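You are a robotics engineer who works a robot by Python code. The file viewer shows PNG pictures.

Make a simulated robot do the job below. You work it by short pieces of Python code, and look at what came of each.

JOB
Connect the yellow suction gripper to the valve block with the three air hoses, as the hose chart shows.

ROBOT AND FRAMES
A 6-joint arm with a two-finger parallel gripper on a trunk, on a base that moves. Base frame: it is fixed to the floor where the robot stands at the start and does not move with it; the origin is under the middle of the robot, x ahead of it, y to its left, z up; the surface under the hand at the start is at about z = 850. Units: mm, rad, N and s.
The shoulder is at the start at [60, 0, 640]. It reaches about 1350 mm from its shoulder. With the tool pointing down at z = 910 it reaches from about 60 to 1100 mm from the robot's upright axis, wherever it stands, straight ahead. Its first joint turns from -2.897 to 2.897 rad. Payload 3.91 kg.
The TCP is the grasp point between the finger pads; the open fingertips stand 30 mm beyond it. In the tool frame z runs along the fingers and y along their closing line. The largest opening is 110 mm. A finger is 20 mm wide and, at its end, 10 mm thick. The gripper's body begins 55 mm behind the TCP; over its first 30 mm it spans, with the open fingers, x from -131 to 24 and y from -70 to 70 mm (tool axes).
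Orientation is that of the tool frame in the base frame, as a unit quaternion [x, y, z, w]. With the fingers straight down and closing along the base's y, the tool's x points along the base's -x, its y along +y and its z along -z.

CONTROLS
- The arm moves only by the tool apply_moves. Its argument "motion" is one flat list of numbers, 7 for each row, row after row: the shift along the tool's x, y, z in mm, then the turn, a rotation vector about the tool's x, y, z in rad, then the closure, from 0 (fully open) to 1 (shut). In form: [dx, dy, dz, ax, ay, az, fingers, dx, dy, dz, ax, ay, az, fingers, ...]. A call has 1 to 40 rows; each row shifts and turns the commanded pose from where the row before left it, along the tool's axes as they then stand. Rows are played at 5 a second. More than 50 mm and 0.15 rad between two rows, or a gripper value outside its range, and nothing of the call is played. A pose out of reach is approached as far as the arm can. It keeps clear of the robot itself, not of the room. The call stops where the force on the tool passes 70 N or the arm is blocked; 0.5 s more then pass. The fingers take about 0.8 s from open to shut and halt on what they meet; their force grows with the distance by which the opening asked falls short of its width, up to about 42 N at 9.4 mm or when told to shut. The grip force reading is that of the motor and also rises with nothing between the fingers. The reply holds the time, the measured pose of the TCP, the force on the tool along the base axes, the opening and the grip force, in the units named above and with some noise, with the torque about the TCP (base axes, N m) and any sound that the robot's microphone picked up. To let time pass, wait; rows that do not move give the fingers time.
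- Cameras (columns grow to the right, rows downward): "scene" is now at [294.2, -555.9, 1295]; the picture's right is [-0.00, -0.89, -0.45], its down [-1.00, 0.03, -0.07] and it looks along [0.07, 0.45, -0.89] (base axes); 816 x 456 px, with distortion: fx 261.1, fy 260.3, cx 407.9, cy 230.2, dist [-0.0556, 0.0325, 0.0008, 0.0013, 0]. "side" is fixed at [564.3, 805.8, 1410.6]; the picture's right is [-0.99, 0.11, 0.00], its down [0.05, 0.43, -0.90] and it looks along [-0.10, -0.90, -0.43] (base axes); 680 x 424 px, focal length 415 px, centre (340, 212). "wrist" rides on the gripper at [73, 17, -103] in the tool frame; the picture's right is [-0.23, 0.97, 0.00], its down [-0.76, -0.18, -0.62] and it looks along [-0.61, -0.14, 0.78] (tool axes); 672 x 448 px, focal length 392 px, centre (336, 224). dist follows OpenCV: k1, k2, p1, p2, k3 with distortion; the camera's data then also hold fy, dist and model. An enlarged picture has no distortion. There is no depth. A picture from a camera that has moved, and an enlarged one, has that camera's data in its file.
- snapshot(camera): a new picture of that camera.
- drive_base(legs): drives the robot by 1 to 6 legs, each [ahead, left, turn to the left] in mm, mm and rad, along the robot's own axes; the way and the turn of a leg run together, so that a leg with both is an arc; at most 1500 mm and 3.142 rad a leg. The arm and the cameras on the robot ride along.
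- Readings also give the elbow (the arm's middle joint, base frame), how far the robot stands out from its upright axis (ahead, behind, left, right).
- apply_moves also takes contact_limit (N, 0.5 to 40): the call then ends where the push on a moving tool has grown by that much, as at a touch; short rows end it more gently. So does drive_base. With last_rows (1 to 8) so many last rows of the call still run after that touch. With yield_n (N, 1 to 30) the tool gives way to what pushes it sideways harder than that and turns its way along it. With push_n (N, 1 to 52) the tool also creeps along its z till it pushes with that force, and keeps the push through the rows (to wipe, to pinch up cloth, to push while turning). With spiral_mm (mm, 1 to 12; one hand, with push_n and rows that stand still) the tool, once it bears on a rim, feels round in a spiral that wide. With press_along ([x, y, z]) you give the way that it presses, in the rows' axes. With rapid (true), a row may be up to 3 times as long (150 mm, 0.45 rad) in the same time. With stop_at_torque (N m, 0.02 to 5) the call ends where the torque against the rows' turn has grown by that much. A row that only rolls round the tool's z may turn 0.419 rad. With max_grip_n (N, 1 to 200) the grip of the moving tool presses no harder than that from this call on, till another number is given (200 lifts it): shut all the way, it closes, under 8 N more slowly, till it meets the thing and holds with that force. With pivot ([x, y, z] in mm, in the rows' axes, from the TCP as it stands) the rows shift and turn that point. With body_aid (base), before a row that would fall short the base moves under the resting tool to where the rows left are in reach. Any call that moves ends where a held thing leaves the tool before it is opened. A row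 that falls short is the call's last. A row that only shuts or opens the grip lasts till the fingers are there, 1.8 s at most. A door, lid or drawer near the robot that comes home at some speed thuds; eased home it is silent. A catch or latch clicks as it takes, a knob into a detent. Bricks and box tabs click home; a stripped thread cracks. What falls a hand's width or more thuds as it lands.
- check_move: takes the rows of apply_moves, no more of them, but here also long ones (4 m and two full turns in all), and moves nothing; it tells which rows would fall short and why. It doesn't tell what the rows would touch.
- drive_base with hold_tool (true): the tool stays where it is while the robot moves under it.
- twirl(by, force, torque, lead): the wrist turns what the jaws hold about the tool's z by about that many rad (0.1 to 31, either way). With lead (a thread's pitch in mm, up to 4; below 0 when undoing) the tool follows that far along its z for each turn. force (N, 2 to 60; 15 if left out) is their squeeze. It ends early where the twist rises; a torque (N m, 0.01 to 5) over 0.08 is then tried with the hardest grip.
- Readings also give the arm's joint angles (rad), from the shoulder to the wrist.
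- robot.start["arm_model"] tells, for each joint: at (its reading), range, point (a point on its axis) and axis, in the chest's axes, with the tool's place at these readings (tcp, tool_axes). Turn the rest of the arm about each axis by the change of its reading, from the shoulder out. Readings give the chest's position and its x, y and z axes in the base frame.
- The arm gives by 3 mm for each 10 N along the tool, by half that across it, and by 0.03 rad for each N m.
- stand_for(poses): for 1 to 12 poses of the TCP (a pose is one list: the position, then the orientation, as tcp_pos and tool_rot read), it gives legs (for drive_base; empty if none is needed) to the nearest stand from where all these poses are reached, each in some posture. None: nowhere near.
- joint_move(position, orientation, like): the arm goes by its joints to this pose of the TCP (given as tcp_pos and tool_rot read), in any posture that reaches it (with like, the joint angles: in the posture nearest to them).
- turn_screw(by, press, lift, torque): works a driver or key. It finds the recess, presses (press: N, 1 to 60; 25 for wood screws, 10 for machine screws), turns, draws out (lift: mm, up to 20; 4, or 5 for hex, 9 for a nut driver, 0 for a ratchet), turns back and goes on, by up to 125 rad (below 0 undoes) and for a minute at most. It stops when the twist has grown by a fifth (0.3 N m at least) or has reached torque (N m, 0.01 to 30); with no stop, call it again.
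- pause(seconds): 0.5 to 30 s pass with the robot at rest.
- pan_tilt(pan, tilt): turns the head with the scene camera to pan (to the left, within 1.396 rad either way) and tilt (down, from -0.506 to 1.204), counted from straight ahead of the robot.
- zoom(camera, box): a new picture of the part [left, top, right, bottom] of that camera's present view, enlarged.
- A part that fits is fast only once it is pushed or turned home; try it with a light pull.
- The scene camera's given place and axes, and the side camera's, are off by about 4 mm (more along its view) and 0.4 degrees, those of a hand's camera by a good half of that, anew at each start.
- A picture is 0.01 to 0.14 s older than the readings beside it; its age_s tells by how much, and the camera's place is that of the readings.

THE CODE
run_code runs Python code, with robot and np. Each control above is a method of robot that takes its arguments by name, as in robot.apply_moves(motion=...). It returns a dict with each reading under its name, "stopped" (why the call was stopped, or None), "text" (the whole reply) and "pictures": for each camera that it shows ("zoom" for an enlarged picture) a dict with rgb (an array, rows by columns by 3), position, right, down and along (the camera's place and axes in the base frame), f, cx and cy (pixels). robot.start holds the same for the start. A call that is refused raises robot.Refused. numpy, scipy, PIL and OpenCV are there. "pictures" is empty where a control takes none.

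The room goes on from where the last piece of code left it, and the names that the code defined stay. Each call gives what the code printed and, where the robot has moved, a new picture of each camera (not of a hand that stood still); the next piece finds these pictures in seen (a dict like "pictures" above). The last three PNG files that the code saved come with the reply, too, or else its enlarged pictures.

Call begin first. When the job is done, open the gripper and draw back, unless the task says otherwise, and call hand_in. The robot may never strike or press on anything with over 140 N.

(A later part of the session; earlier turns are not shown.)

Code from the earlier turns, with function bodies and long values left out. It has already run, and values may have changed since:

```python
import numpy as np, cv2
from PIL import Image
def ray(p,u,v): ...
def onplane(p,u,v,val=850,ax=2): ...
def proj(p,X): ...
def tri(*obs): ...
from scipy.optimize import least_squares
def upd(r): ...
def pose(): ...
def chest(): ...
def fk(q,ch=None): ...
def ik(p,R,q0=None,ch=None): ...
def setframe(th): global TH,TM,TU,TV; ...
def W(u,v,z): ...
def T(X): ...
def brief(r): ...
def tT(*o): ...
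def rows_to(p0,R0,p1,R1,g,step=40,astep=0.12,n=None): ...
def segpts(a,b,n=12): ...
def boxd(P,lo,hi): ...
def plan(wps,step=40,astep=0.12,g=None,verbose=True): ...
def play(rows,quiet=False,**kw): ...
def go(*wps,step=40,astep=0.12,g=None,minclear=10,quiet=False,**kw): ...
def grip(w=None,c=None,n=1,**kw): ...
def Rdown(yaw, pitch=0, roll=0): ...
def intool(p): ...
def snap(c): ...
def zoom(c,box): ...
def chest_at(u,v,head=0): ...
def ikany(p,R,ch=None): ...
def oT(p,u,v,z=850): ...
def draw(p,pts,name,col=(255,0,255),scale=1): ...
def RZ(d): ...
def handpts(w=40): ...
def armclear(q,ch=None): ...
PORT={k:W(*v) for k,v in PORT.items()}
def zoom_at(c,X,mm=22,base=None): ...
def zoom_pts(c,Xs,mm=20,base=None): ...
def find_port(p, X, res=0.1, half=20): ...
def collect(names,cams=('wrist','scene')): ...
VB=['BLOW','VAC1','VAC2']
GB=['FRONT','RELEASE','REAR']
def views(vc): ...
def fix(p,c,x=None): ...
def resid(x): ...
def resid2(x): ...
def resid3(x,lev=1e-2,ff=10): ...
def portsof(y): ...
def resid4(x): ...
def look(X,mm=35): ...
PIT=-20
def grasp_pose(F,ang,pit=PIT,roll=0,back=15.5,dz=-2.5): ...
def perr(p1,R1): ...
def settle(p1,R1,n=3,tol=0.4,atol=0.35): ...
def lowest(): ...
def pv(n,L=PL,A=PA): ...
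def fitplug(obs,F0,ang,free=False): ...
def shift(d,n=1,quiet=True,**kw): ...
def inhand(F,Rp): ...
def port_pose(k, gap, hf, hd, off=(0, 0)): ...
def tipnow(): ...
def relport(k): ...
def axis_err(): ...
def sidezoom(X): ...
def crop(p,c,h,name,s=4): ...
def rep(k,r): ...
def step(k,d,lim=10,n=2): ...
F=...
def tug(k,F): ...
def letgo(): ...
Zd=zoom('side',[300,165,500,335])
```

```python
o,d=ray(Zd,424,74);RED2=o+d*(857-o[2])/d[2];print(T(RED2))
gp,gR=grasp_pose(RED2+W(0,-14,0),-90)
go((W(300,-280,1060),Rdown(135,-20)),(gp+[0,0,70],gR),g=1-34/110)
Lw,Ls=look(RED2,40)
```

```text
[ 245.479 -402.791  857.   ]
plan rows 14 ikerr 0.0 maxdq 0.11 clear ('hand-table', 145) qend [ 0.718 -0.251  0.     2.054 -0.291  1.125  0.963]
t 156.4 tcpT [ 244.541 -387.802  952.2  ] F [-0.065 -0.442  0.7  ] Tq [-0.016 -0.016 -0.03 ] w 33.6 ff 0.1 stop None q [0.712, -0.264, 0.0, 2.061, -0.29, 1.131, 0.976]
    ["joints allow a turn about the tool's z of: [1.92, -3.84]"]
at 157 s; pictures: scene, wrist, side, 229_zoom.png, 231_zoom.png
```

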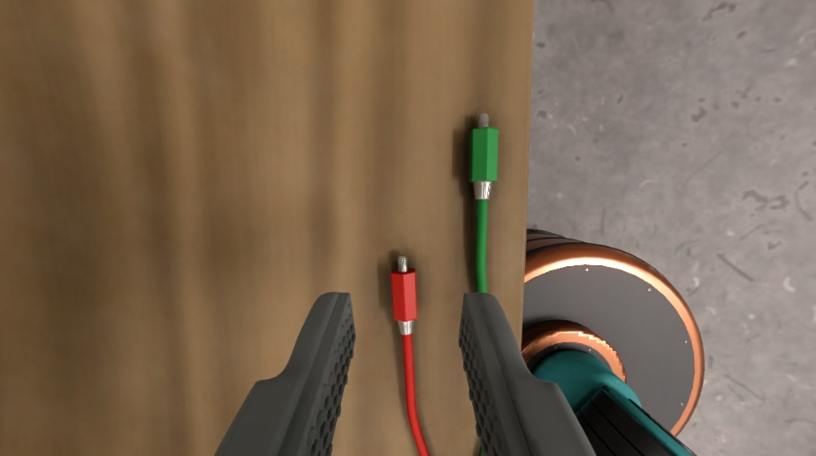

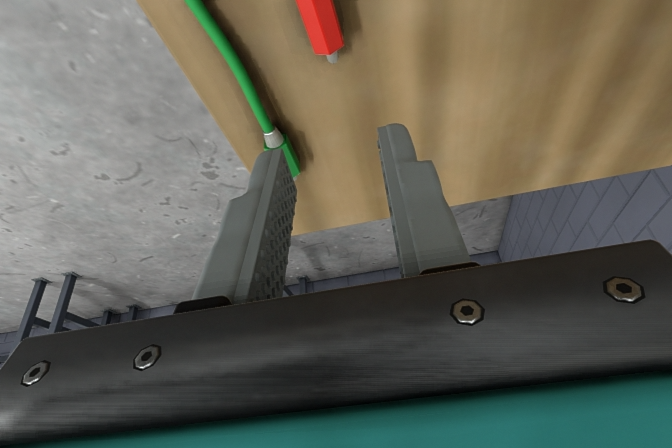

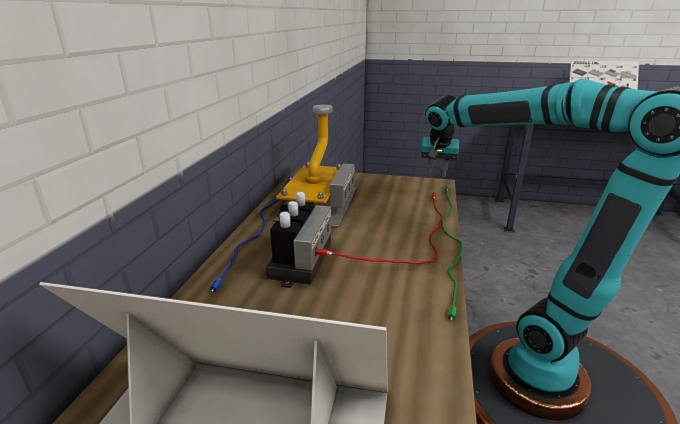

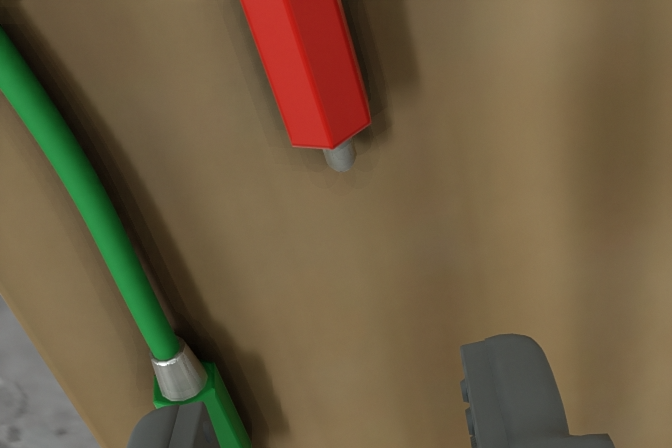

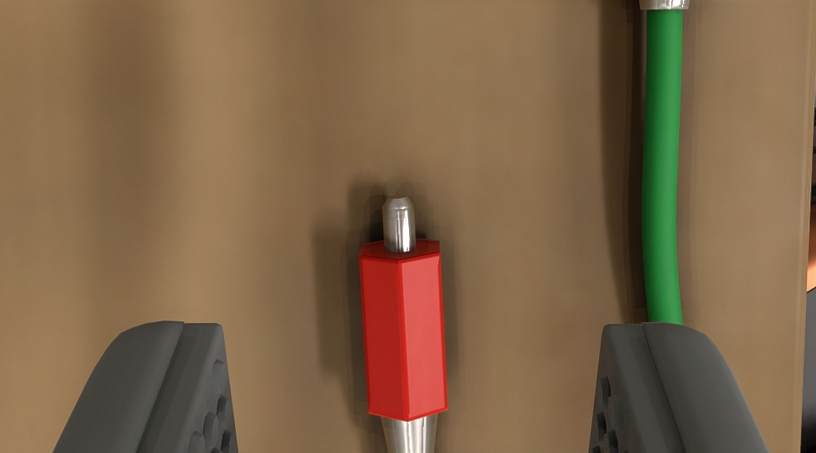

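```python
ds={'fT':(401,261),'fUL':(359,255),'fUR':(441,252),'rT':(409,421),'rUL':(368,413),'rUR':(448,409)}
dw={'fT':(332,149),'fUL':(371,123),'fUR':(292,145)}
F_,R_=fitplug([(Ls,ds),(Lw,dw)],RED2,-90)
def flatfit(obs,F0,ang):
    def f(x):
        R=TM@RZ(x[2]);r=[]
        for p,d in obs:
            for n,uv in d.items():
                X=np.r_[x[:2],857]+R@pv(n);r+=list((proj(p,X)-uv)*((X-p['position'])@p['along'])/p['f'])
        return r
    s=least_squares(f,np.r_[F0[:2],ang]);F=np.r_[s.x[:2],857];print('flat',T(F),s.x[2],'rms',np.sqrt(np.mean(s.fun**2)).round(2));return F,s.x[2]
Fr,ang=flatfit([(Ls,ds),(Lw,dw)],F_,-90)
def pick(Fr,ang,pit=PIT,back=16.5,w=28,lift=50):
    gp,gR=grasp_pose(Fr,ang,pit,back=back)
    go((gp+[0,0,30],gR),g=1-w/110,step=20,quiet=True)
    go((gp+[0,0,10],gR),step=7,quiet=True);settle(gp+[0,0,10],gR,n=1,tol=0.8)
    go((gp+[0,0,-3],gR),step=1.0,contact_limit=2.5,quiet=True);print('lowest',lowest(),perr(gp,gR))
    shift([0,0,1.0])
    grip(w=19,quiet=True);grip(c=1.0,n=1)
    shift([0,0,lift],n=5,quiet=False)
    p,R=pose()
    return look(p+R@np.array([-2,0,27]),26)
Lw,Ls=pick(Fr,ang)
```

```text
F [ 246.126 -397.38   855.796] yaw,pitch,roll [-86.933  -0.134   1.63 ] L,A [28.     6.998] rms 0.28
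flat [ 246.02  -397.447  857.   ] -86.74876846269825 rms 0.5
settle [-0.206  1.27  -1.191] [ 0.279  0.031 -0.14 ]
t 162.7 tcpT [ 242.544 -372.773  880.5  ] F [ 0.22  -0.349  0.3  ] Tq [ 0.047 -0.016 -0.02 ] w 28.2 ff 0.0 stop stopped in row 12: the force on the tool changed by as much as was asked; the commanded pose now lies on the row's line, as far along as the tool got q [0.689, -0.26, 0.0, 2.19, -0.309, 0.99, 0.983]
    ["joints allow a turn about the tool's z of: [1.92, -4.014]", "stopped in row 12: the force on the tool changed by as much as was asked; the commanded pose now lies on the row's line, as far along as the tool got"]
lowest 848.8118064890764 (array([-1.958, -2.044, -2.191]), array([-0.005, -0.185, -0.105]))
t 164.6 tcpT [ 242.51 -373.31  882.1 ] F [0.191 0.379 1.1  ] Tq [-0.003 -0.022 -0.02 ] w 14.4 ff 42.1 stop None q [0.691, -0.262, 0.0, 2.19, -0.307, 0.993, 0.981]
    ['mean force: [0.21, 0.15, 0.44]', "joints allow a turn about the tool's z of: [1.92, -3.84]"]
t 166.1 tcpT [ 243.554 -373.283  933.1  ] F [ 0.982  0.534 -0.2  ] Tq [-0.009 -0.003 -0.01 ] w 14.4 ff 42.1 stop None q [0.689, -0.283, 0.0, 2.112, -0.291, 1.089, 0.948]
    ["joints allow a turn about the tool's z of: [1.92, -3.84]"]
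at 167 s; pictures: scene, wrist, side, 243_zoom.png, 245_zoom.png
```

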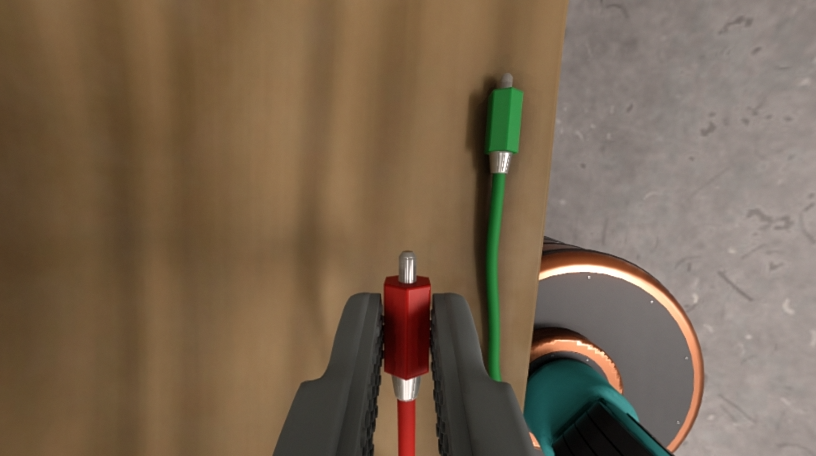

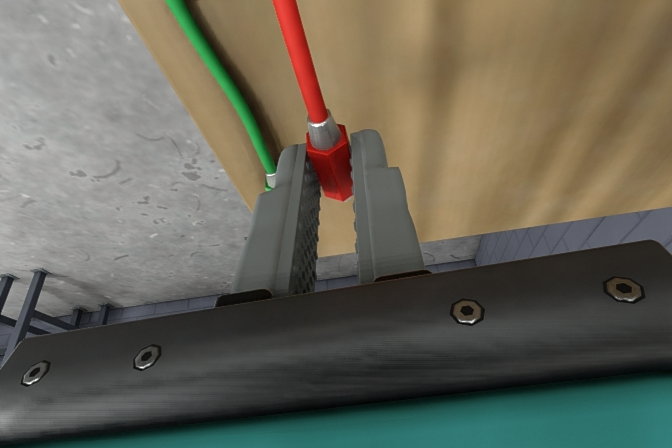

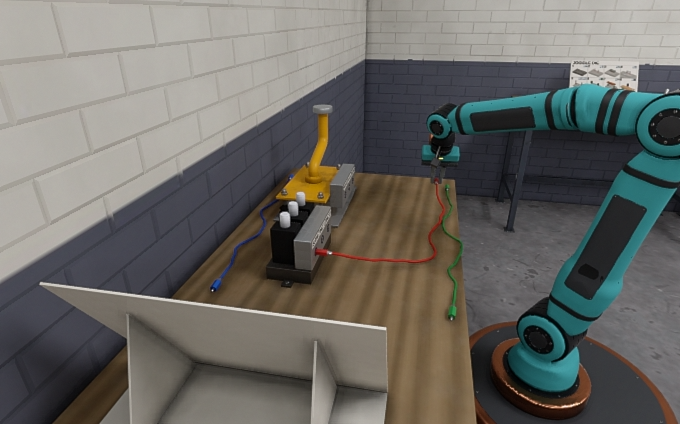

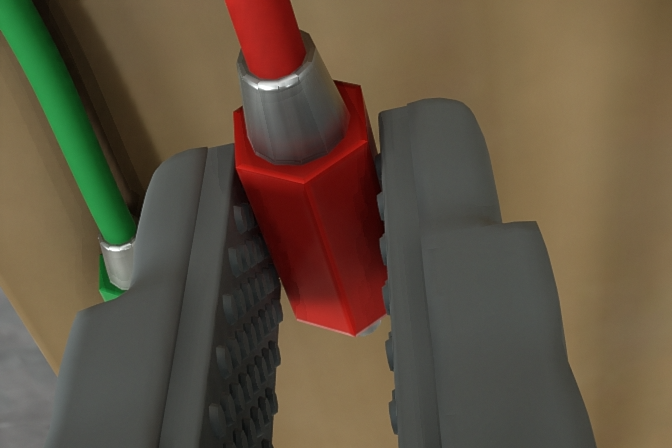

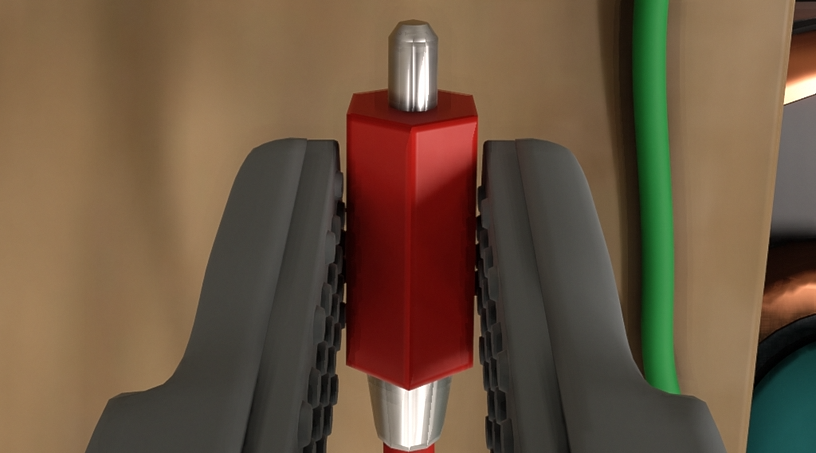

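```python
ds={'fT':(412,129),'fUL':(346,114),'fUR':(479,117),'fLL':(353,93),'fLR':(473,95),'rT':(409,390),'rUL':(346,364),'rUR':(473,366)}
dw={'fT':(355,335),'fUR':(296,318),'rT':(303,183),'rUR':(236,170),'rLR':(233,111),'rLL':(361,85),'rUL':(367,141)}
def fit_inhand(ds,dw,ang):
    p,R=pose();F0=p+R@np.array([-15,0,33])
    inhand(*fitplug([(Ls,ds)],F0,ang));inhand(*fitplug([(Lw,dw)],F0,ang))
    hf,hd=inhand(*fitplug([(Ls,ds),(Lw,dw)],F0,ang));hf[1]=0;hd[1]=0;hd/=np.linalg.norm(hd)
    return hf,hd
hf,hd=fit_inhand(ds,dw,-87)
def precheck(k):
    upd(robot.pause(seconds=0.5))
    print('rel by readings',relport(k),axis_err())
    Zs=fix(zoom('scene',[290,130,530,300]),'scene')
    Zw=fix(zoom('wrist',[90,110,600,320]),'wrist')
    for n in (VB if k in VB else GB):
        f=find_port(Zw,PORT[n])
        if f:
            o,d=ray(Zw,*f[0]);X=o+d*((PORT[n]-o)@TU)/(d@TU);print('wrist sees',n,'offset',T(X-PORT[n]))
    tip=tipnow();print('scene pred port',proj(Zs,PORT[k]),'tip',proj(Zs,tip))
    Zd=sidezoom(PORT[k]);c=proj(Zd,PORT[k]);crop(Zd,c+[40,-8],50,'s.png',5)
    o=np.array([max(0,int(round(c[0]+40))-75),max(0,int(round(c[1]-8))-50)])
    print('side pred port',(c-o+.5)*5,'tip',(proj(Zd,tip)-o+.5)*5,'px/mm',5*Zd['f']/((PORT[k]-Zd['position'])@Zd['along']))
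    Image.fromarray(Zs['rgb']).save('h.png')
    return Zs,Zw,Zd
pp,pR=port_pose('RELEASE',40,hf,hd);print(T(pp))
r=go((W(320,-370,950),Rdown(120,-20)),(W(385,-315,950),Rdown(155,-20)),(pp+W(-25,0,3),pR),(pp,pR),step=20,astep=0.08)
Zs,Zw,Zd=precheck('RELEASE')
```

```text
F [ 242.734 -397.37   906.451] yaw,pitch,roll [-87.526  -0.382   0.109] L,A [28.     6.999] rms 0.03
in hand: F [-13.488  -2.189  32.992] dir [-0.941 -0.012  0.337] pitch 19.7
F [ 244.592 -398.986  906.103] yaw,pitch,roll [-87.328   0.26    0.215] L,A [28.  7.] rms 0.07
in hand: F [-14.977  -0.423  33.911] dir [-0.937 -0.008  0.348] pitch 20.4
F [ 243.35  -397.819  907.169] yaw,pitch,roll [-88.6     0.086   0.105] L,A [27.989  6.977] rms 0.64
in hand: F [-14.187  -1.597  32.483] dir [-0.938 -0.03   0.345] pitch 20.2
[ 448.936 -252.138  940.317]
plan rows 22 ikerr 0.0 maxdq 0.14 clear ('hand-grip', 32) qend [ 0.446 -0.118  0.     1.959  0.177  0.986 -0.508]
t 171.5 tcpT [ 447.873 -251.322  940.   ] F [-0.035 -0.854 -0.3  ] Tq [ 0.009 -0.028 -0.01 ] w 14.4 ff 42.3 stop None q [0.443, -0.127, 0.0, 1.963, 0.175, 0.984, -0.504]
    ["joints allow a turn about the tool's z of: [3.491, -2.443]"]
rel by readings [-31.352   0.837  -0.185] [-0.023  0.223]
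wrist sees FRONT offset [ 0.    -0.119  0.371]
scene pred port [387.052  50.009] tip [379.867 326.054]
s.png origin 266 151 scale 5
side pred port [179.116 292.258] tip [470.019 320.486] px/mm 9.455512348386497
at 172 s; pictures: scene, wrist, side, s.png, h.png
```

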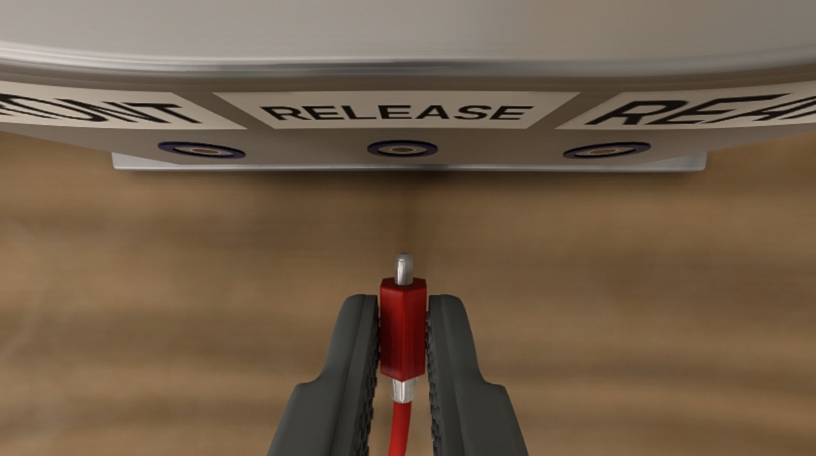

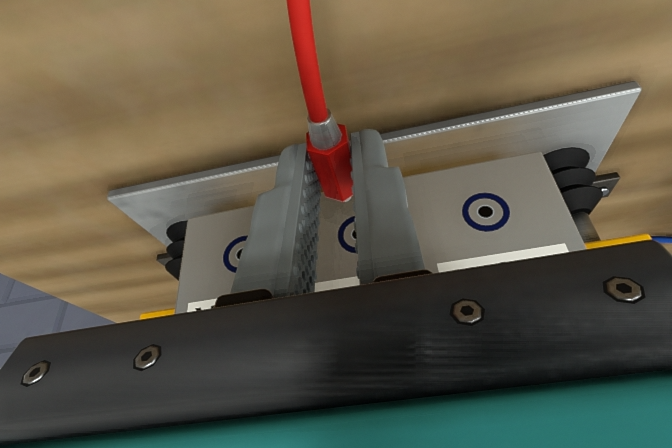

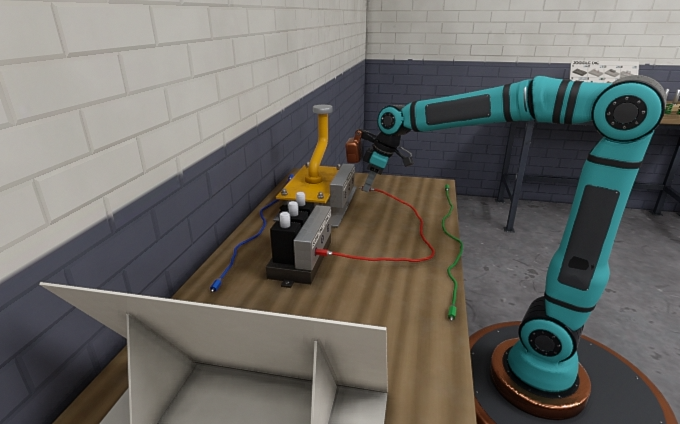

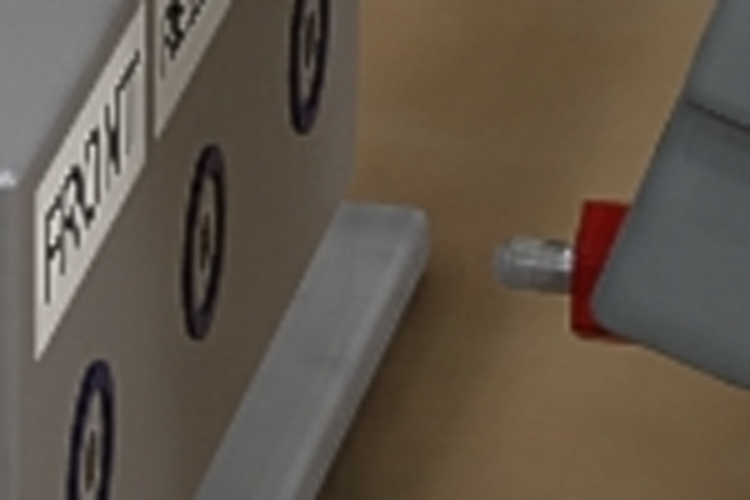

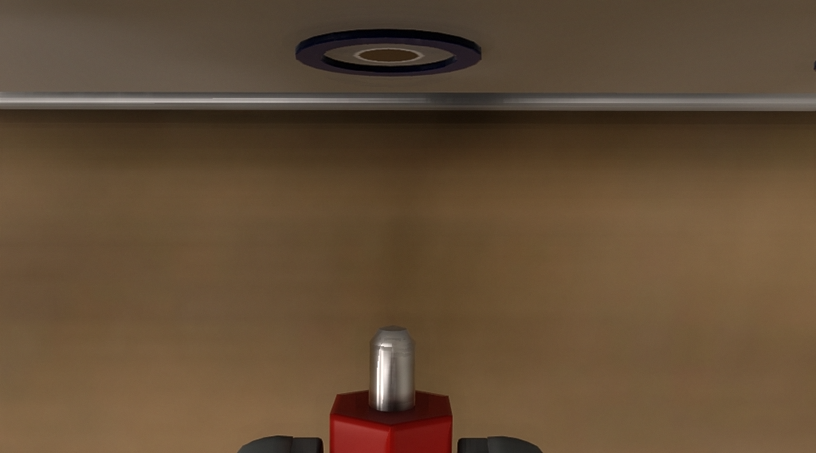

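```python
def insert(k,off):
    # off: seen (v,z) offset of the stem from the hole axis
    rel0=relport(k);want=rel0[1:]-np.array(off)
    shift(W(-6-rel0[0],-off[0],-off[1]),n=8)
    e=want-relport(k)[1:];e=np.where(abs(e)>0.5,e*0.7,0);print('want',want,'now',relport(k))
    r,F=step(k,(4,e[0],e[1]));snapd=False
    for i in range(18):
        side=np.where(abs(F[1:])>2,np.clip(F[1:]*0.12,-.4,.4),0)
        r,F=step(k,(1.6,side[0],side[1]),lim=12);d=relport(k)[0]
        if 'snap' in r['text'] or 'click' in r['text']: snapd=True
        if d<1.5 and F[0]<-6: print('ON THE RIM');return False,F
        if r['stopped'] or F[0]<-24 or (snapd and F[0]<-17): break
    return snapd,F
ok,F=insert('RELEASE',(-0.5,0.1));print(ok)
Zd=sidezoom(PORT['RELEASE']);crop(Zd,proj(Zd,PORT['RELEASE'])+[20,-8],50,'s.png',5)
if ok: held=tug('RELEASE',F)
```

```text
want [ 1.337 -0.285] now [-4.426  1.069  0.249]
rel [-0.9  0.5 -0.9] F [ 0.   0.1 -0.4] w 14.4 []
rel [1.6 0.1 0.9] F [-1.1 -2.1  0.5] w 14.4 []
rel [2.5 0.8 0.1] F [-2.5 -2.   0.8] w 14.4 []
rel [ 1.4 -0.2 -0. ] F [-4.4 -1.5  1.4] w 14.4 []
rel [ 4.1 -0.1  0.1] F [-7.2 -1.4  1.9] w 14.4 []
rel [ 5.4  0.3 -0.1] F [-10.   -1.1   2.1] w 14.4 []
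rel [5.6 0.4 0.5] F [-13.   -0.9   1.8] w 14.4 []
rel [ 8.1 -0.1  0.1] F [-9.8 -1.2  1.6] w 14.4 ['heard: snap']
rel [ 9.4  0.7 -0.4] F [-10.2  -1.    1.5] w 14.4 []
rel [ 9.4  0.7 -0.5] F [-15.7  -0.7   0.8] w 14.4 []
rel [ 9.4  0.6 -0.4] F [-24.1  -0.6  -0.8] w 14.4 []
True
s.png origin 246 151 scale 5
rel [ 9.5  0.6 -0.4] F [-17.7  -1.    0.9] w 14.4 []
rel [ 9.4  0.8 -0.4] F [-9.1 -1.5  1.6] w 14.4 []
rel [ 9.5  0.7 -0.3] F [-4.1 -1.1  1.8] w 14.4 []
rel [ 9.5  0.7 -0.3] F [ 0.5 -1.7  1.7] w 14.4 []
rel [ 9.5  0.7 -0.3] F [ 3.9 -1.5  1. ] w 14.4 []
rel [8.6 0.4 1.3] F [ 9.7 -2.   1.1] w 14.4 []
HELD
rel [8.5 0.4 1.3] F [-1.7 -1.2  1.1] w 14.4 []
at 196 s; pictures: scene, wrist, side, s.png
```

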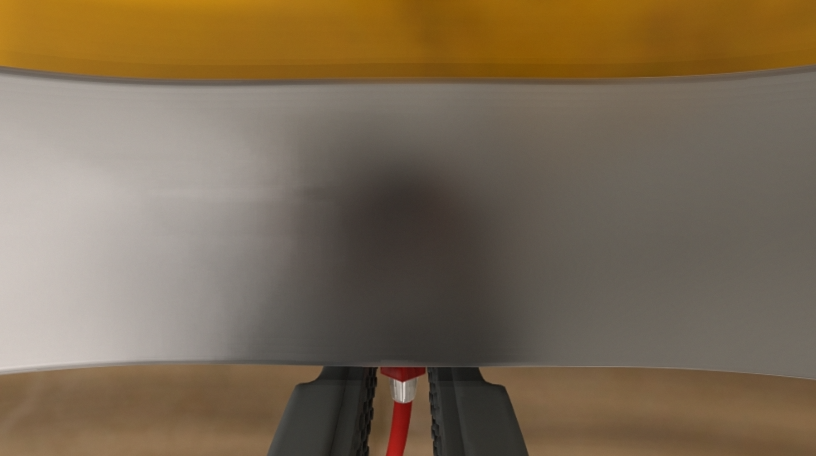

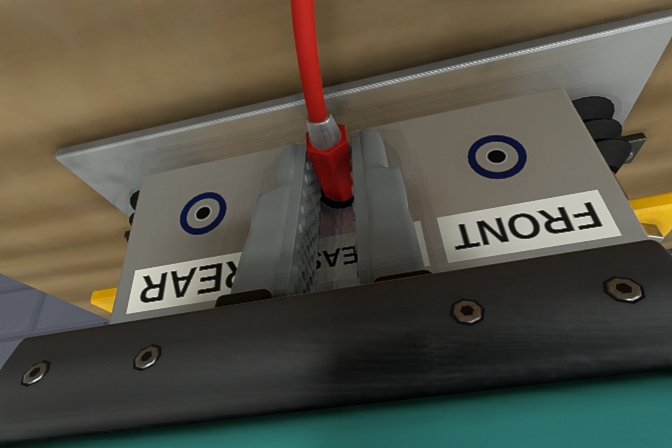

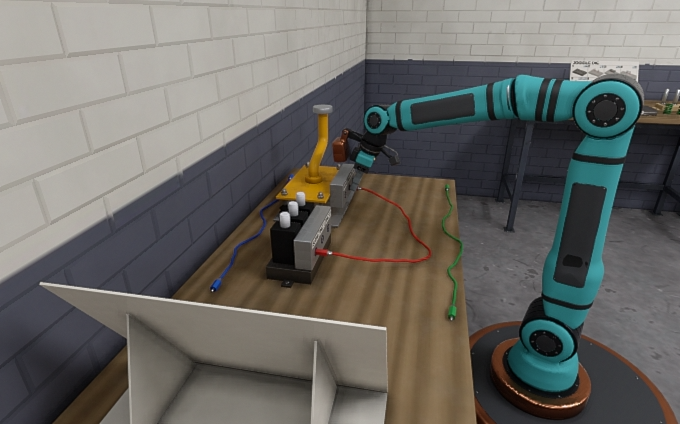

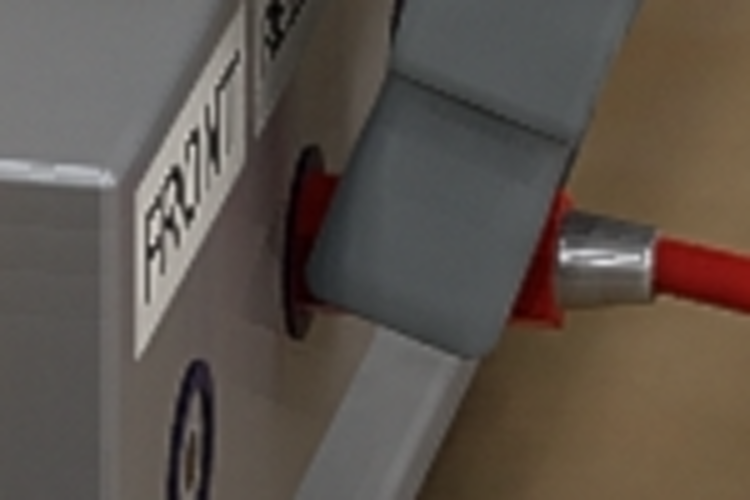

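```python
letgo()
GR2=W(198,-472,857)
gp,gR=grasp_pose(GR2+W(0,-14,0),-90)
go((W(350,-330,1040),Rdown(145,-20)),(gp+[0,0,55],gR),g=1-34/110)
Lw,Ls=look(GR2,36)
```

```text
plan rows 14 ikerr 0.0 maxdq 0.11 clear ('hand-pole', 107) qend [ 0.902 -0.222  0.     2.059 -0.25   1.044  0.779]
t 201.8 tcpT [ 198.244 -460.512  937.3  ] F [ 0.349  0.22  -0.1  ] Tq [ 0.003  0.022 -0.03 ] w 34.5 ff 0.1 stop None q [0.902, -0.223, 0.0, 2.056, -0.246, 1.047, 0.775]
    ["joints allow a turn about the tool's z of: [2.094, -3.665]"]
at 202 s; pictures: scene, wrist, side, 279_zoom.png, 281_zoom.png
```

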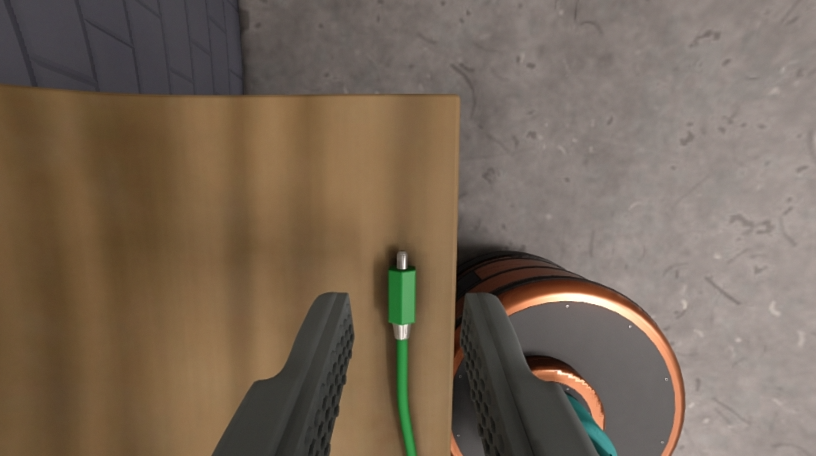

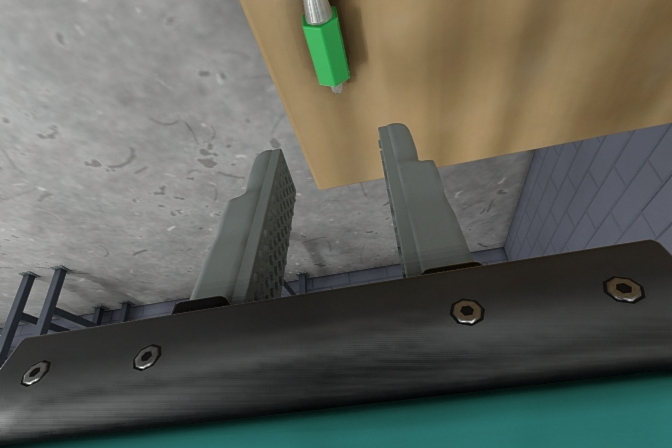

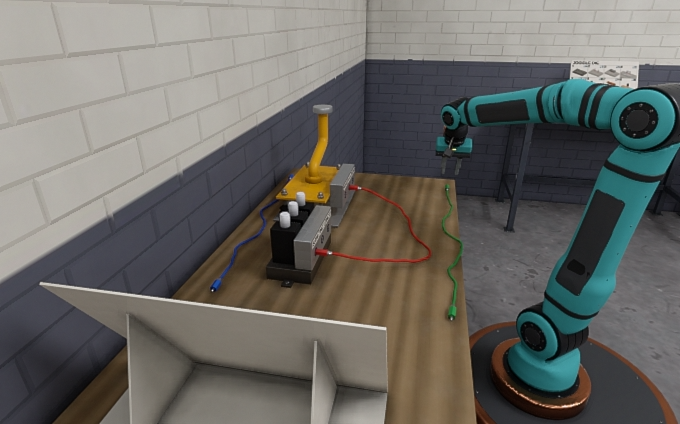

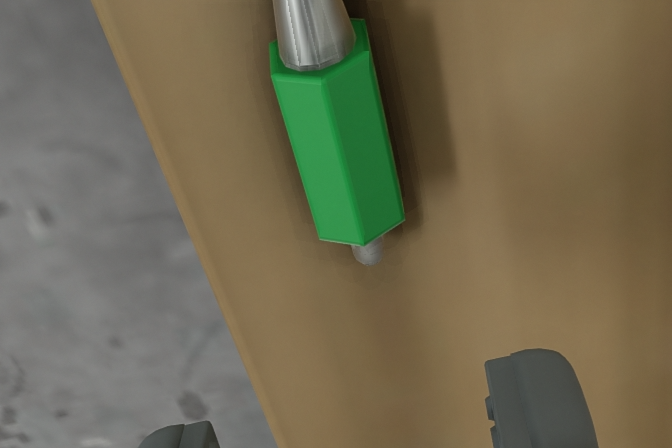

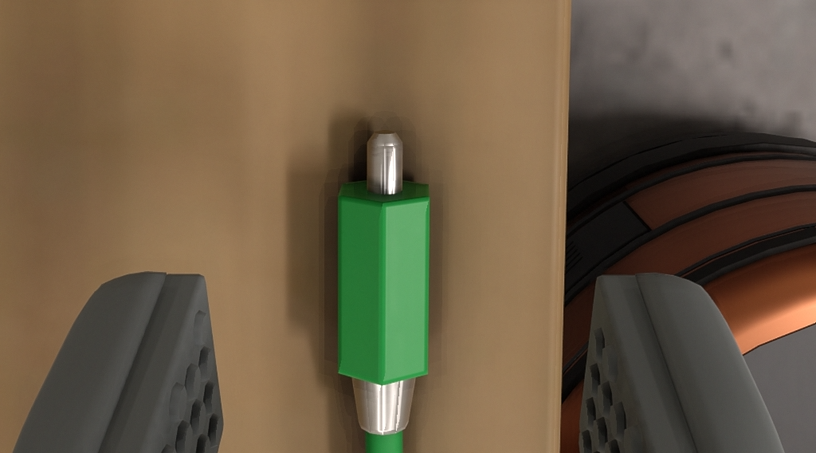

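```python
ds={'fT':(384,205),'fUL':(338,197),'fUR':(430,198),'rT':(383,385),'rUL':(338,374),'rUR':(428,374)}
dw={'fT':(364,246),'fUL':(405,220),'fUR':(319,239),'rT':(323,80),'rUR':(272,76),'rUL':(371,50)}
F_,R_=fitplug([(Ls,ds),(Lw,dw)],GR2,-90)
Fr,ang=flatfit([(Ls,ds),(Lw,dw)],F_,-90)
Lw,Ls=pick(Fr,ang)
```

```text
F [ 201.061 -476.627  856.623] yaw,pitch,roll [-90.356  -0.561   0.039] L,A [27.995  6.998] rms 0.55
flat [ 201.067 -476.527  857.   ] -90.37509183798784 rms 0.6
settle [ 0.773 -0.767  0.909] [ 0.505  0.106 -0.02 ]
t 208.3 tcpT [ 199.653 -448.152  880.7  ] F [-0.511 -1.326  1.1  ] Tq [-0.051 -0.006  0.04 ] w 28.4 ff 0.0 stop stopped in row 14: the force on the tool changed by as much as was asked; the commanded pose now lies on the row's line, as far along as the tool got q [0.88, -0.218, 0.0, 2.157, -0.274, 0.946, 0.843]
    ["joints allow a turn about the tool's z of: [2.094, -3.84]", "stopped in row 14: the force on the tool changed by as much as was asked; the commanded pose now lies on the row's line, as far along as the tool got"]
lowest 848.960091245014 (array([-1.59 ,  1.614, -1.991]), array([-0.077, -0.309,  0.054]))
t 209.9 tcpT [ 200.883 -449.011  883.9  ] F [ 0.821 -0.256  1.1  ] Tq [ 0.006 -0.019  0.02 ] w 14.4 ff 41.8 stop None q [0.878, -0.218, 0.0, 2.152, -0.274, 0.953, 0.841]
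    ['mean force: [-0.19, -0.4, 0.37]', "joints allow a turn about the tool's z of: [2.094, -3.84]"]
t 211.3 tcpT [ 199.934 -449.007  933.7  ] F [ 0.221 -0.032 -0.8  ] Tq [-0.019 -0.006  0.04 ] w 14.4 ff 41.9 stop None q [0.88, -0.239, 0.0, 2.077, -0.257, 1.045, 0.81]
    ["joints allow a turn about the tool's z of: [2.094, -3.84]"]
at 212 s; pictures: scene, wrist, side, 293_zoom.png, 295_zoom.png
```

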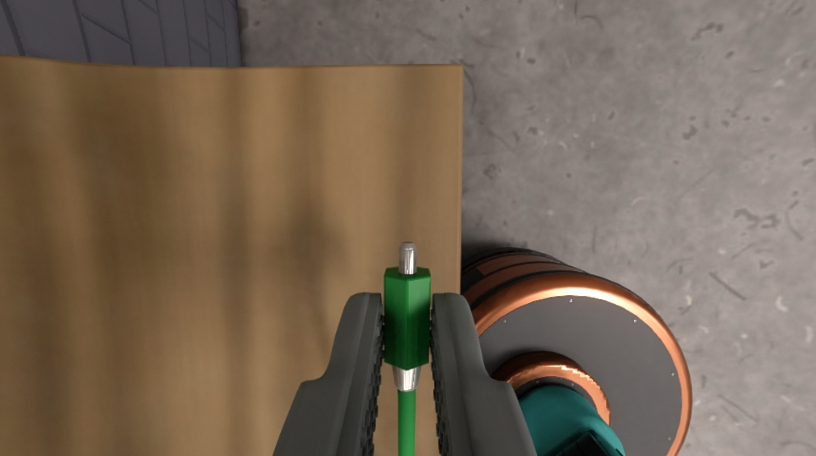

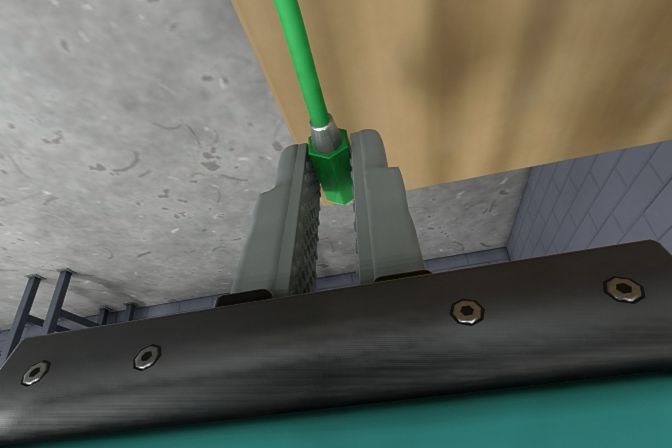

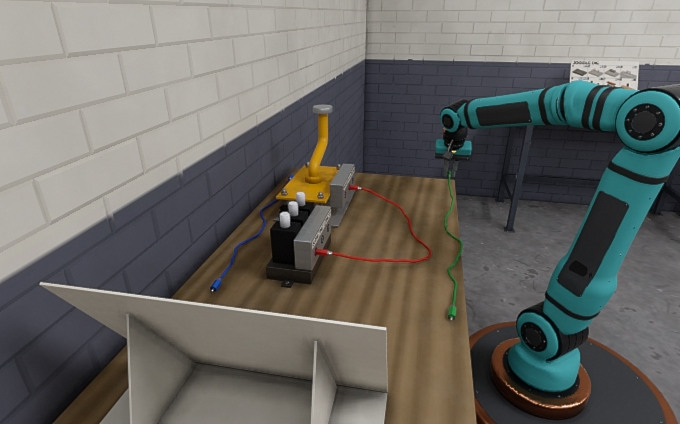

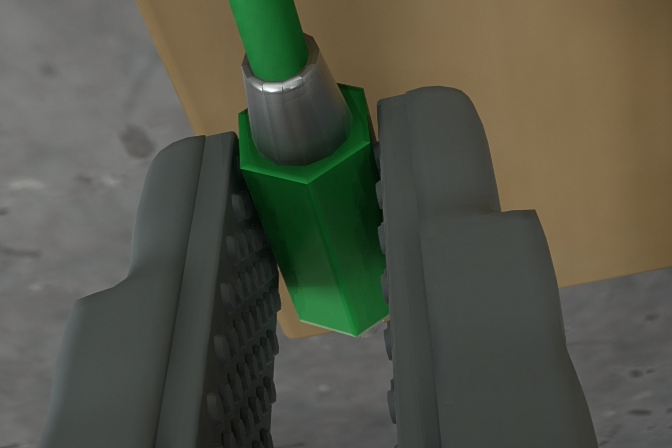

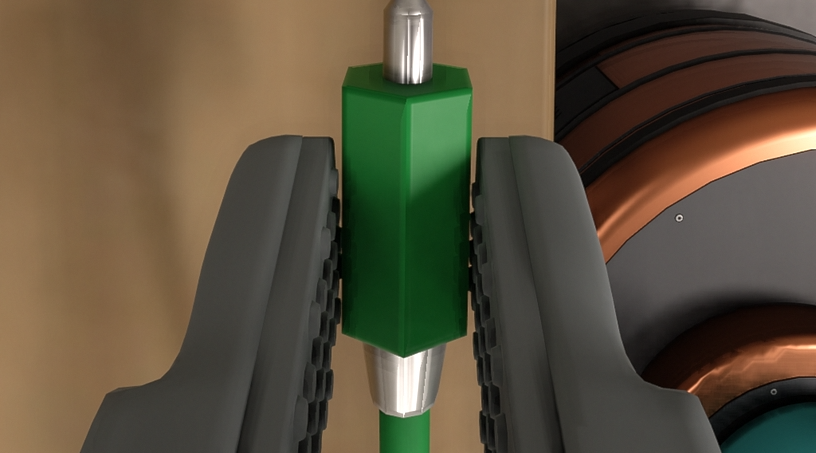

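```python
ds={'fT':(407,100),'fUL':(341,86),'fUR':(473,89),'fLL':(348,66),'fLR':(468,68),'rT':(404,358),'rUL':(342,333),'rUR':(467,335)}
dw={'fT':(358,337),'fUR':(299,319),'rT':(307,183),'rUR':(241,168),'rLR':(238,112),'rLL':(364,87),'rUL':(370,142)}
hf,hd=fit_inhand(ds,dw,-90)
r=go((W(300,-470,945),Rdown(105,-20)),(W(400,-440,965),Rdown(120,-20)),(W(410,-350,985),Rdown(140,-20)),step=20,astep=0.08)
Zd=zoom('side',[300,160,520,360])
```

```text
F [ 198.263 -475.898  906.404] yaw,pitch,roll [-90.845  -1.375   0.071] L,A [28.     6.998] rms 0.04
in hand: F [-16.052  -1.786  34.538] dir [-0.948 -0.009  0.318] pitch 18.6
F [ 199.663 -475.759  906.343] yaw,pitch,roll [-90.811  -1.07    0.569] L,A [28.  7.] rms 0.05
in hand: F [-15.89   -0.387  34.548] dir [-0.946 -0.008  0.323] pitch 18.9
F [ 198.679 -475.905  906.223] yaw,pitch,roll [-91.67   -1.196   0.317] L,A [28.     6.991] rms 0.43
in hand: F [-15.993  -1.369  34.711] dir [-0.947 -0.023  0.321] pitch 18.7
plan rows 17 ikerr 0.0 maxdq 0.10 clear ('hand-grip', 77) qend [ 0.552 -0.122  0.     1.881 -0.061  1.039  0.18 ]
t 215.7 tcpT [ 409.602 -350.026  983.2  ] F [ 0.379 -0.191  0.1  ] Tq [-0.    -0.032 -0.03 ] w 14.4 ff 41.7 stop None q [0.55, -0.127, 0.0, 1.885, -0.072, 1.037, 0.192]
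    ["joints allow a turn about the tool's z of: [2.793, -3.142]"]
at 216 s; pictures: scene, wrist, side, 298_zoom.png
```

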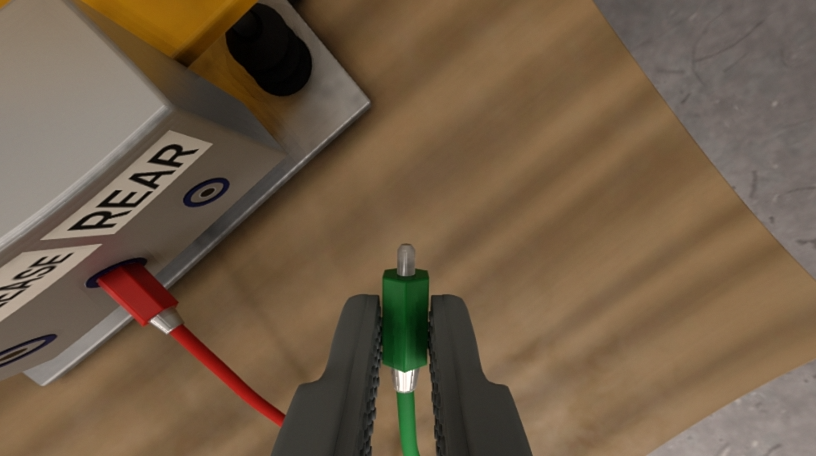

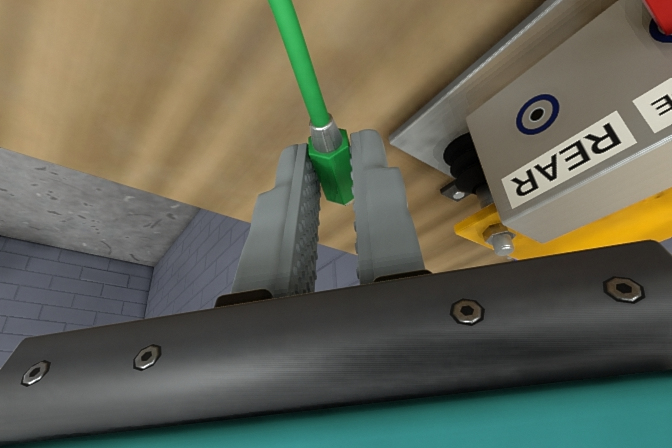

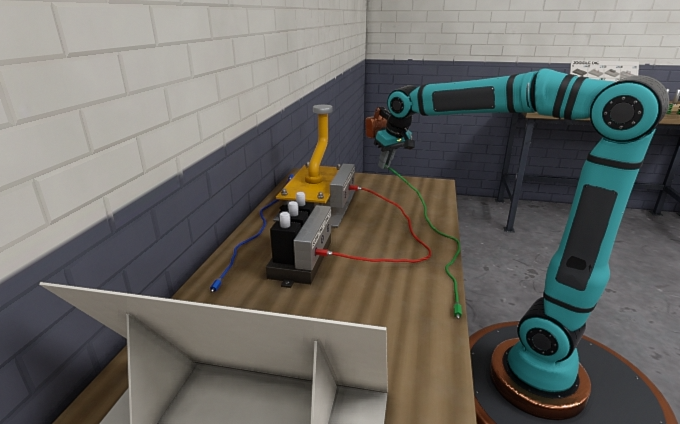

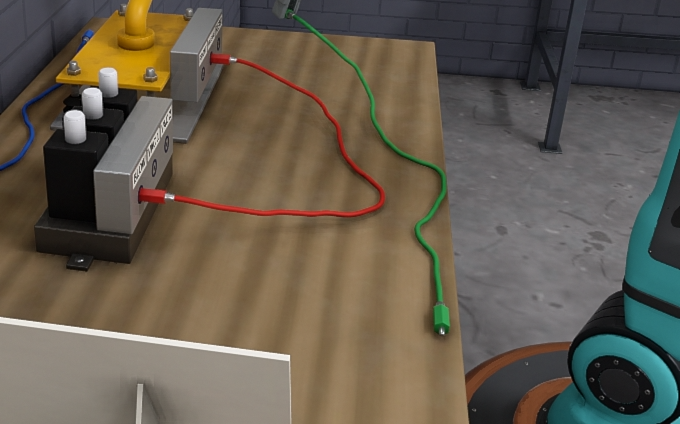

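```python
def putdown(Fx,ang,pit=PIT):
    R=Rdown(ang+180,pit);p=Fx-R@hf
    go((p+[0,0,15],R),step=20,astep=0.08,quiet=True)
    go((p+[0,0,-4],R),step=1.2,contact_limit=2.5,quiet=True);shift([0,0,0.7])
    grip(w=26,n=2,quiet=True);shift([0,0,60],n=4)
GRa=W(385,-440,857)
putdown(GRa,-58)
o,d=ray(Zd,441,317);GR1=o+d*(857-o[2])/d[2];print(T(GR1))
gp,gR=grasp_pose(GR1+W(0,5,0),95)
go((W(330,-300,1030),Rdown(140,-20)),(W(260,50,1030),Rdown(220,-20)),(gp+[0,0,60],gR),g=1-34/110)
Lw,Ls=look(GR1-W(0,10,0),45)
```

```text
t 221.8 tcpT [ 372.6   -415.467  883.   ] F [-1.137  0.257  1.1  ] Tq [0.003 0.022 0.01 ] w 14.4 ff 41.7 stop stopped in row 17: the force on the tool changed by as much as was asked; the commanded pose now lies on the row's line, as far along as the tool got q [0.653, -0.075, 0.0, 2.019, -0.169, 0.874, 0.459]
    ["joints allow a turn about the tool's z of: [2.443, -3.316]", "stopped in row 17: the force on the tool changed by as much as was asked; the commanded pose now lies on the row's line, as far along as the tool got"]
[190.297 211.794 857.   ]
plan rows 24 ikerr 0.0 maxdq 0.11 clear ('hand-grip', 100) qend [-0.492 -0.452  0.     2.212  0.337  1.251 -1.239]
t 230.2 tcpT [189.787 190.134 942.3  ] F [-0.349 -0.22  -0.5  ] Tq [0.028 0.009 0.01 ] w 34.3 ff 0.0 stop None q [-0.499, -0.457, 0.0, 2.215, 0.33, 1.25, -1.236]
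    ["joints allow a turn about the tool's z of: [4.189, -1.745]"]
at 231 s; pictures: scene, wrist, side, 308_zoom.png, 310_zoom.png
```

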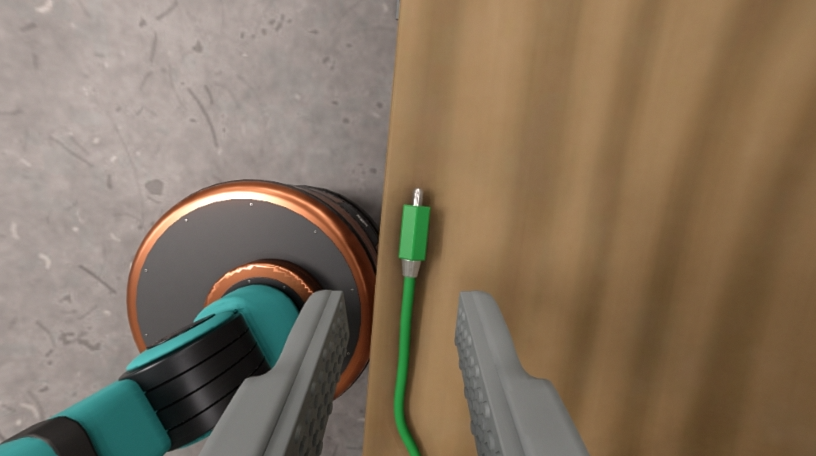

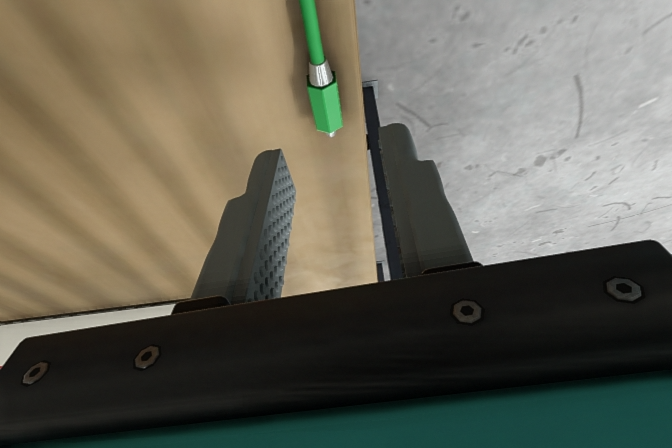

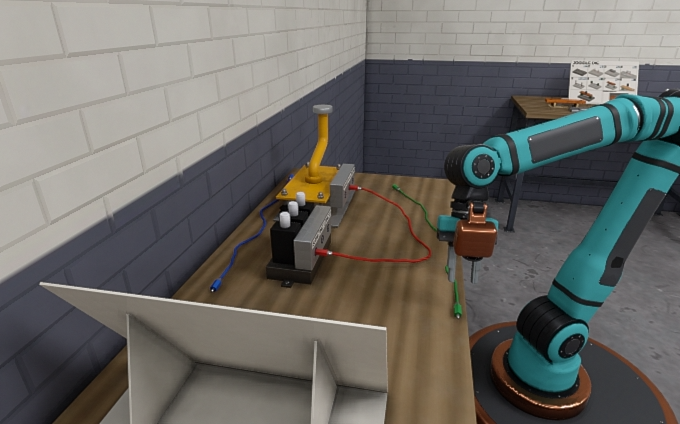

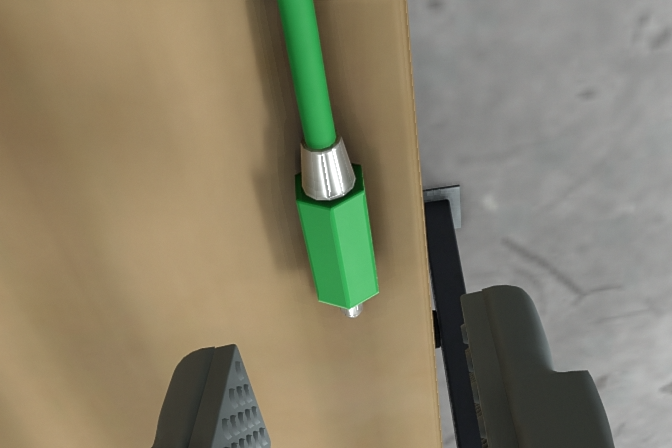

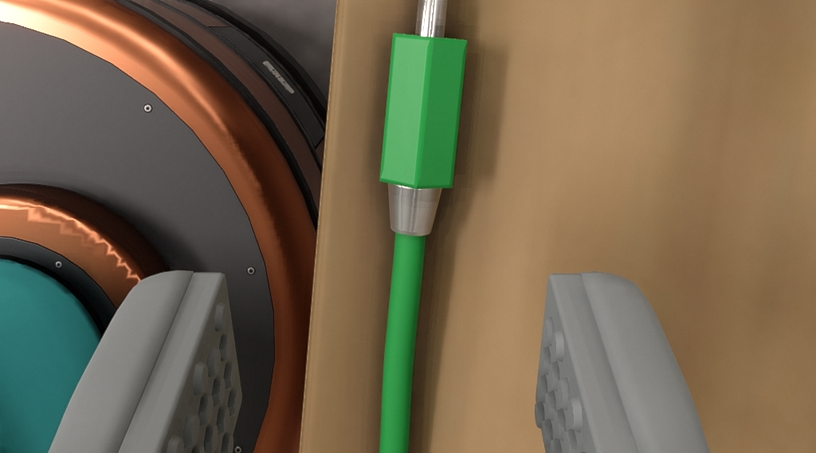

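```python
ds={'fT':(431,37),'fUL':(394,33),'fUR':(467,39),'rT':(416,188),'rUL':(379,181),'rUR':(453,187)}
dw={'fT':(348,309),'fUL':(379,292),'fUR':(318,301),'rT':(331,207),'rUR':(297,204),'rUL':(365,189),'rLL':(362,165),'rLR':(295,176)}
F_,R_=fitplug([(Ls,ds),(Lw,dw)],GR1,90)
Fr,ang=flatfit([(Ls,ds),(Lw,dw)],F_,90)
Lw,Ls=pick(Fr,ang)
```

```text
F [192.225 237.889 856.596] yaw,pitch,roll [89.752 -0.17  -0.535] L,A [27.997  6.995] rms 0.2
flat [192.154 237.728 857.   ] 89.80525532226999 rms 0.25
settle [ 0.527  0.722 -1.091] [-0.26  -0.12  -0.365]
t 236.3 tcpT [192.713 210.677 881.2  ] F [-0.221  0.032  0.5  ] Tq [ 0.013 -0.038 -0.01 ] w 28.5 ff 0.3 stop stopped in row 12: the force on the tool changed by as much as was asked; the commanded pose now lies on the row's line, as far along as the tool got q [-0.553, -0.419, 0.0, 2.304, 0.33, 1.096, -1.131]
    ["joints allow a turn about the tool's z of: [4.014, -1.745]", "stopped in row 12: the force on the tool changed by as much as was asked; the commanded pose now lies on the row's line, as far along as the tool got"]
lowest 849.395954140724 (array([ 0.65 , -0.291, -1.491]), array([-0.189,  0.452,  0.223]))
t 238.0 tcpT [192.771 209.222 881.6  ] F [0.917 0.091 1.1  ] Tq [ 0.    0.   -0.03] w 14.5 ff 42.0 stop None q [-0.55, -0.422, 0.0, 2.306, 0.337, 1.091, -1.14]
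    ['mean force: [-0.39, 0.36, 0.87]', "joints allow a turn about the tool's z of: [4.014, -1.745]"]
t 239.5 tcpT [192.561 212.101 931.1  ] F [0.285 0.094 0.7  ] Tq [-0.009 -0.003 -0.03 ] w 14.5 ff 42.2 stop None q [-0.553, -0.44, 0.0, 2.224, 0.321, 1.182, -1.101]
    ["joints allow a turn about the tool's z of: [4.014, -1.92]"]
at 240 s; pictures: scene, wrist, side, 322_zoom.png, 324_zoom.png
```

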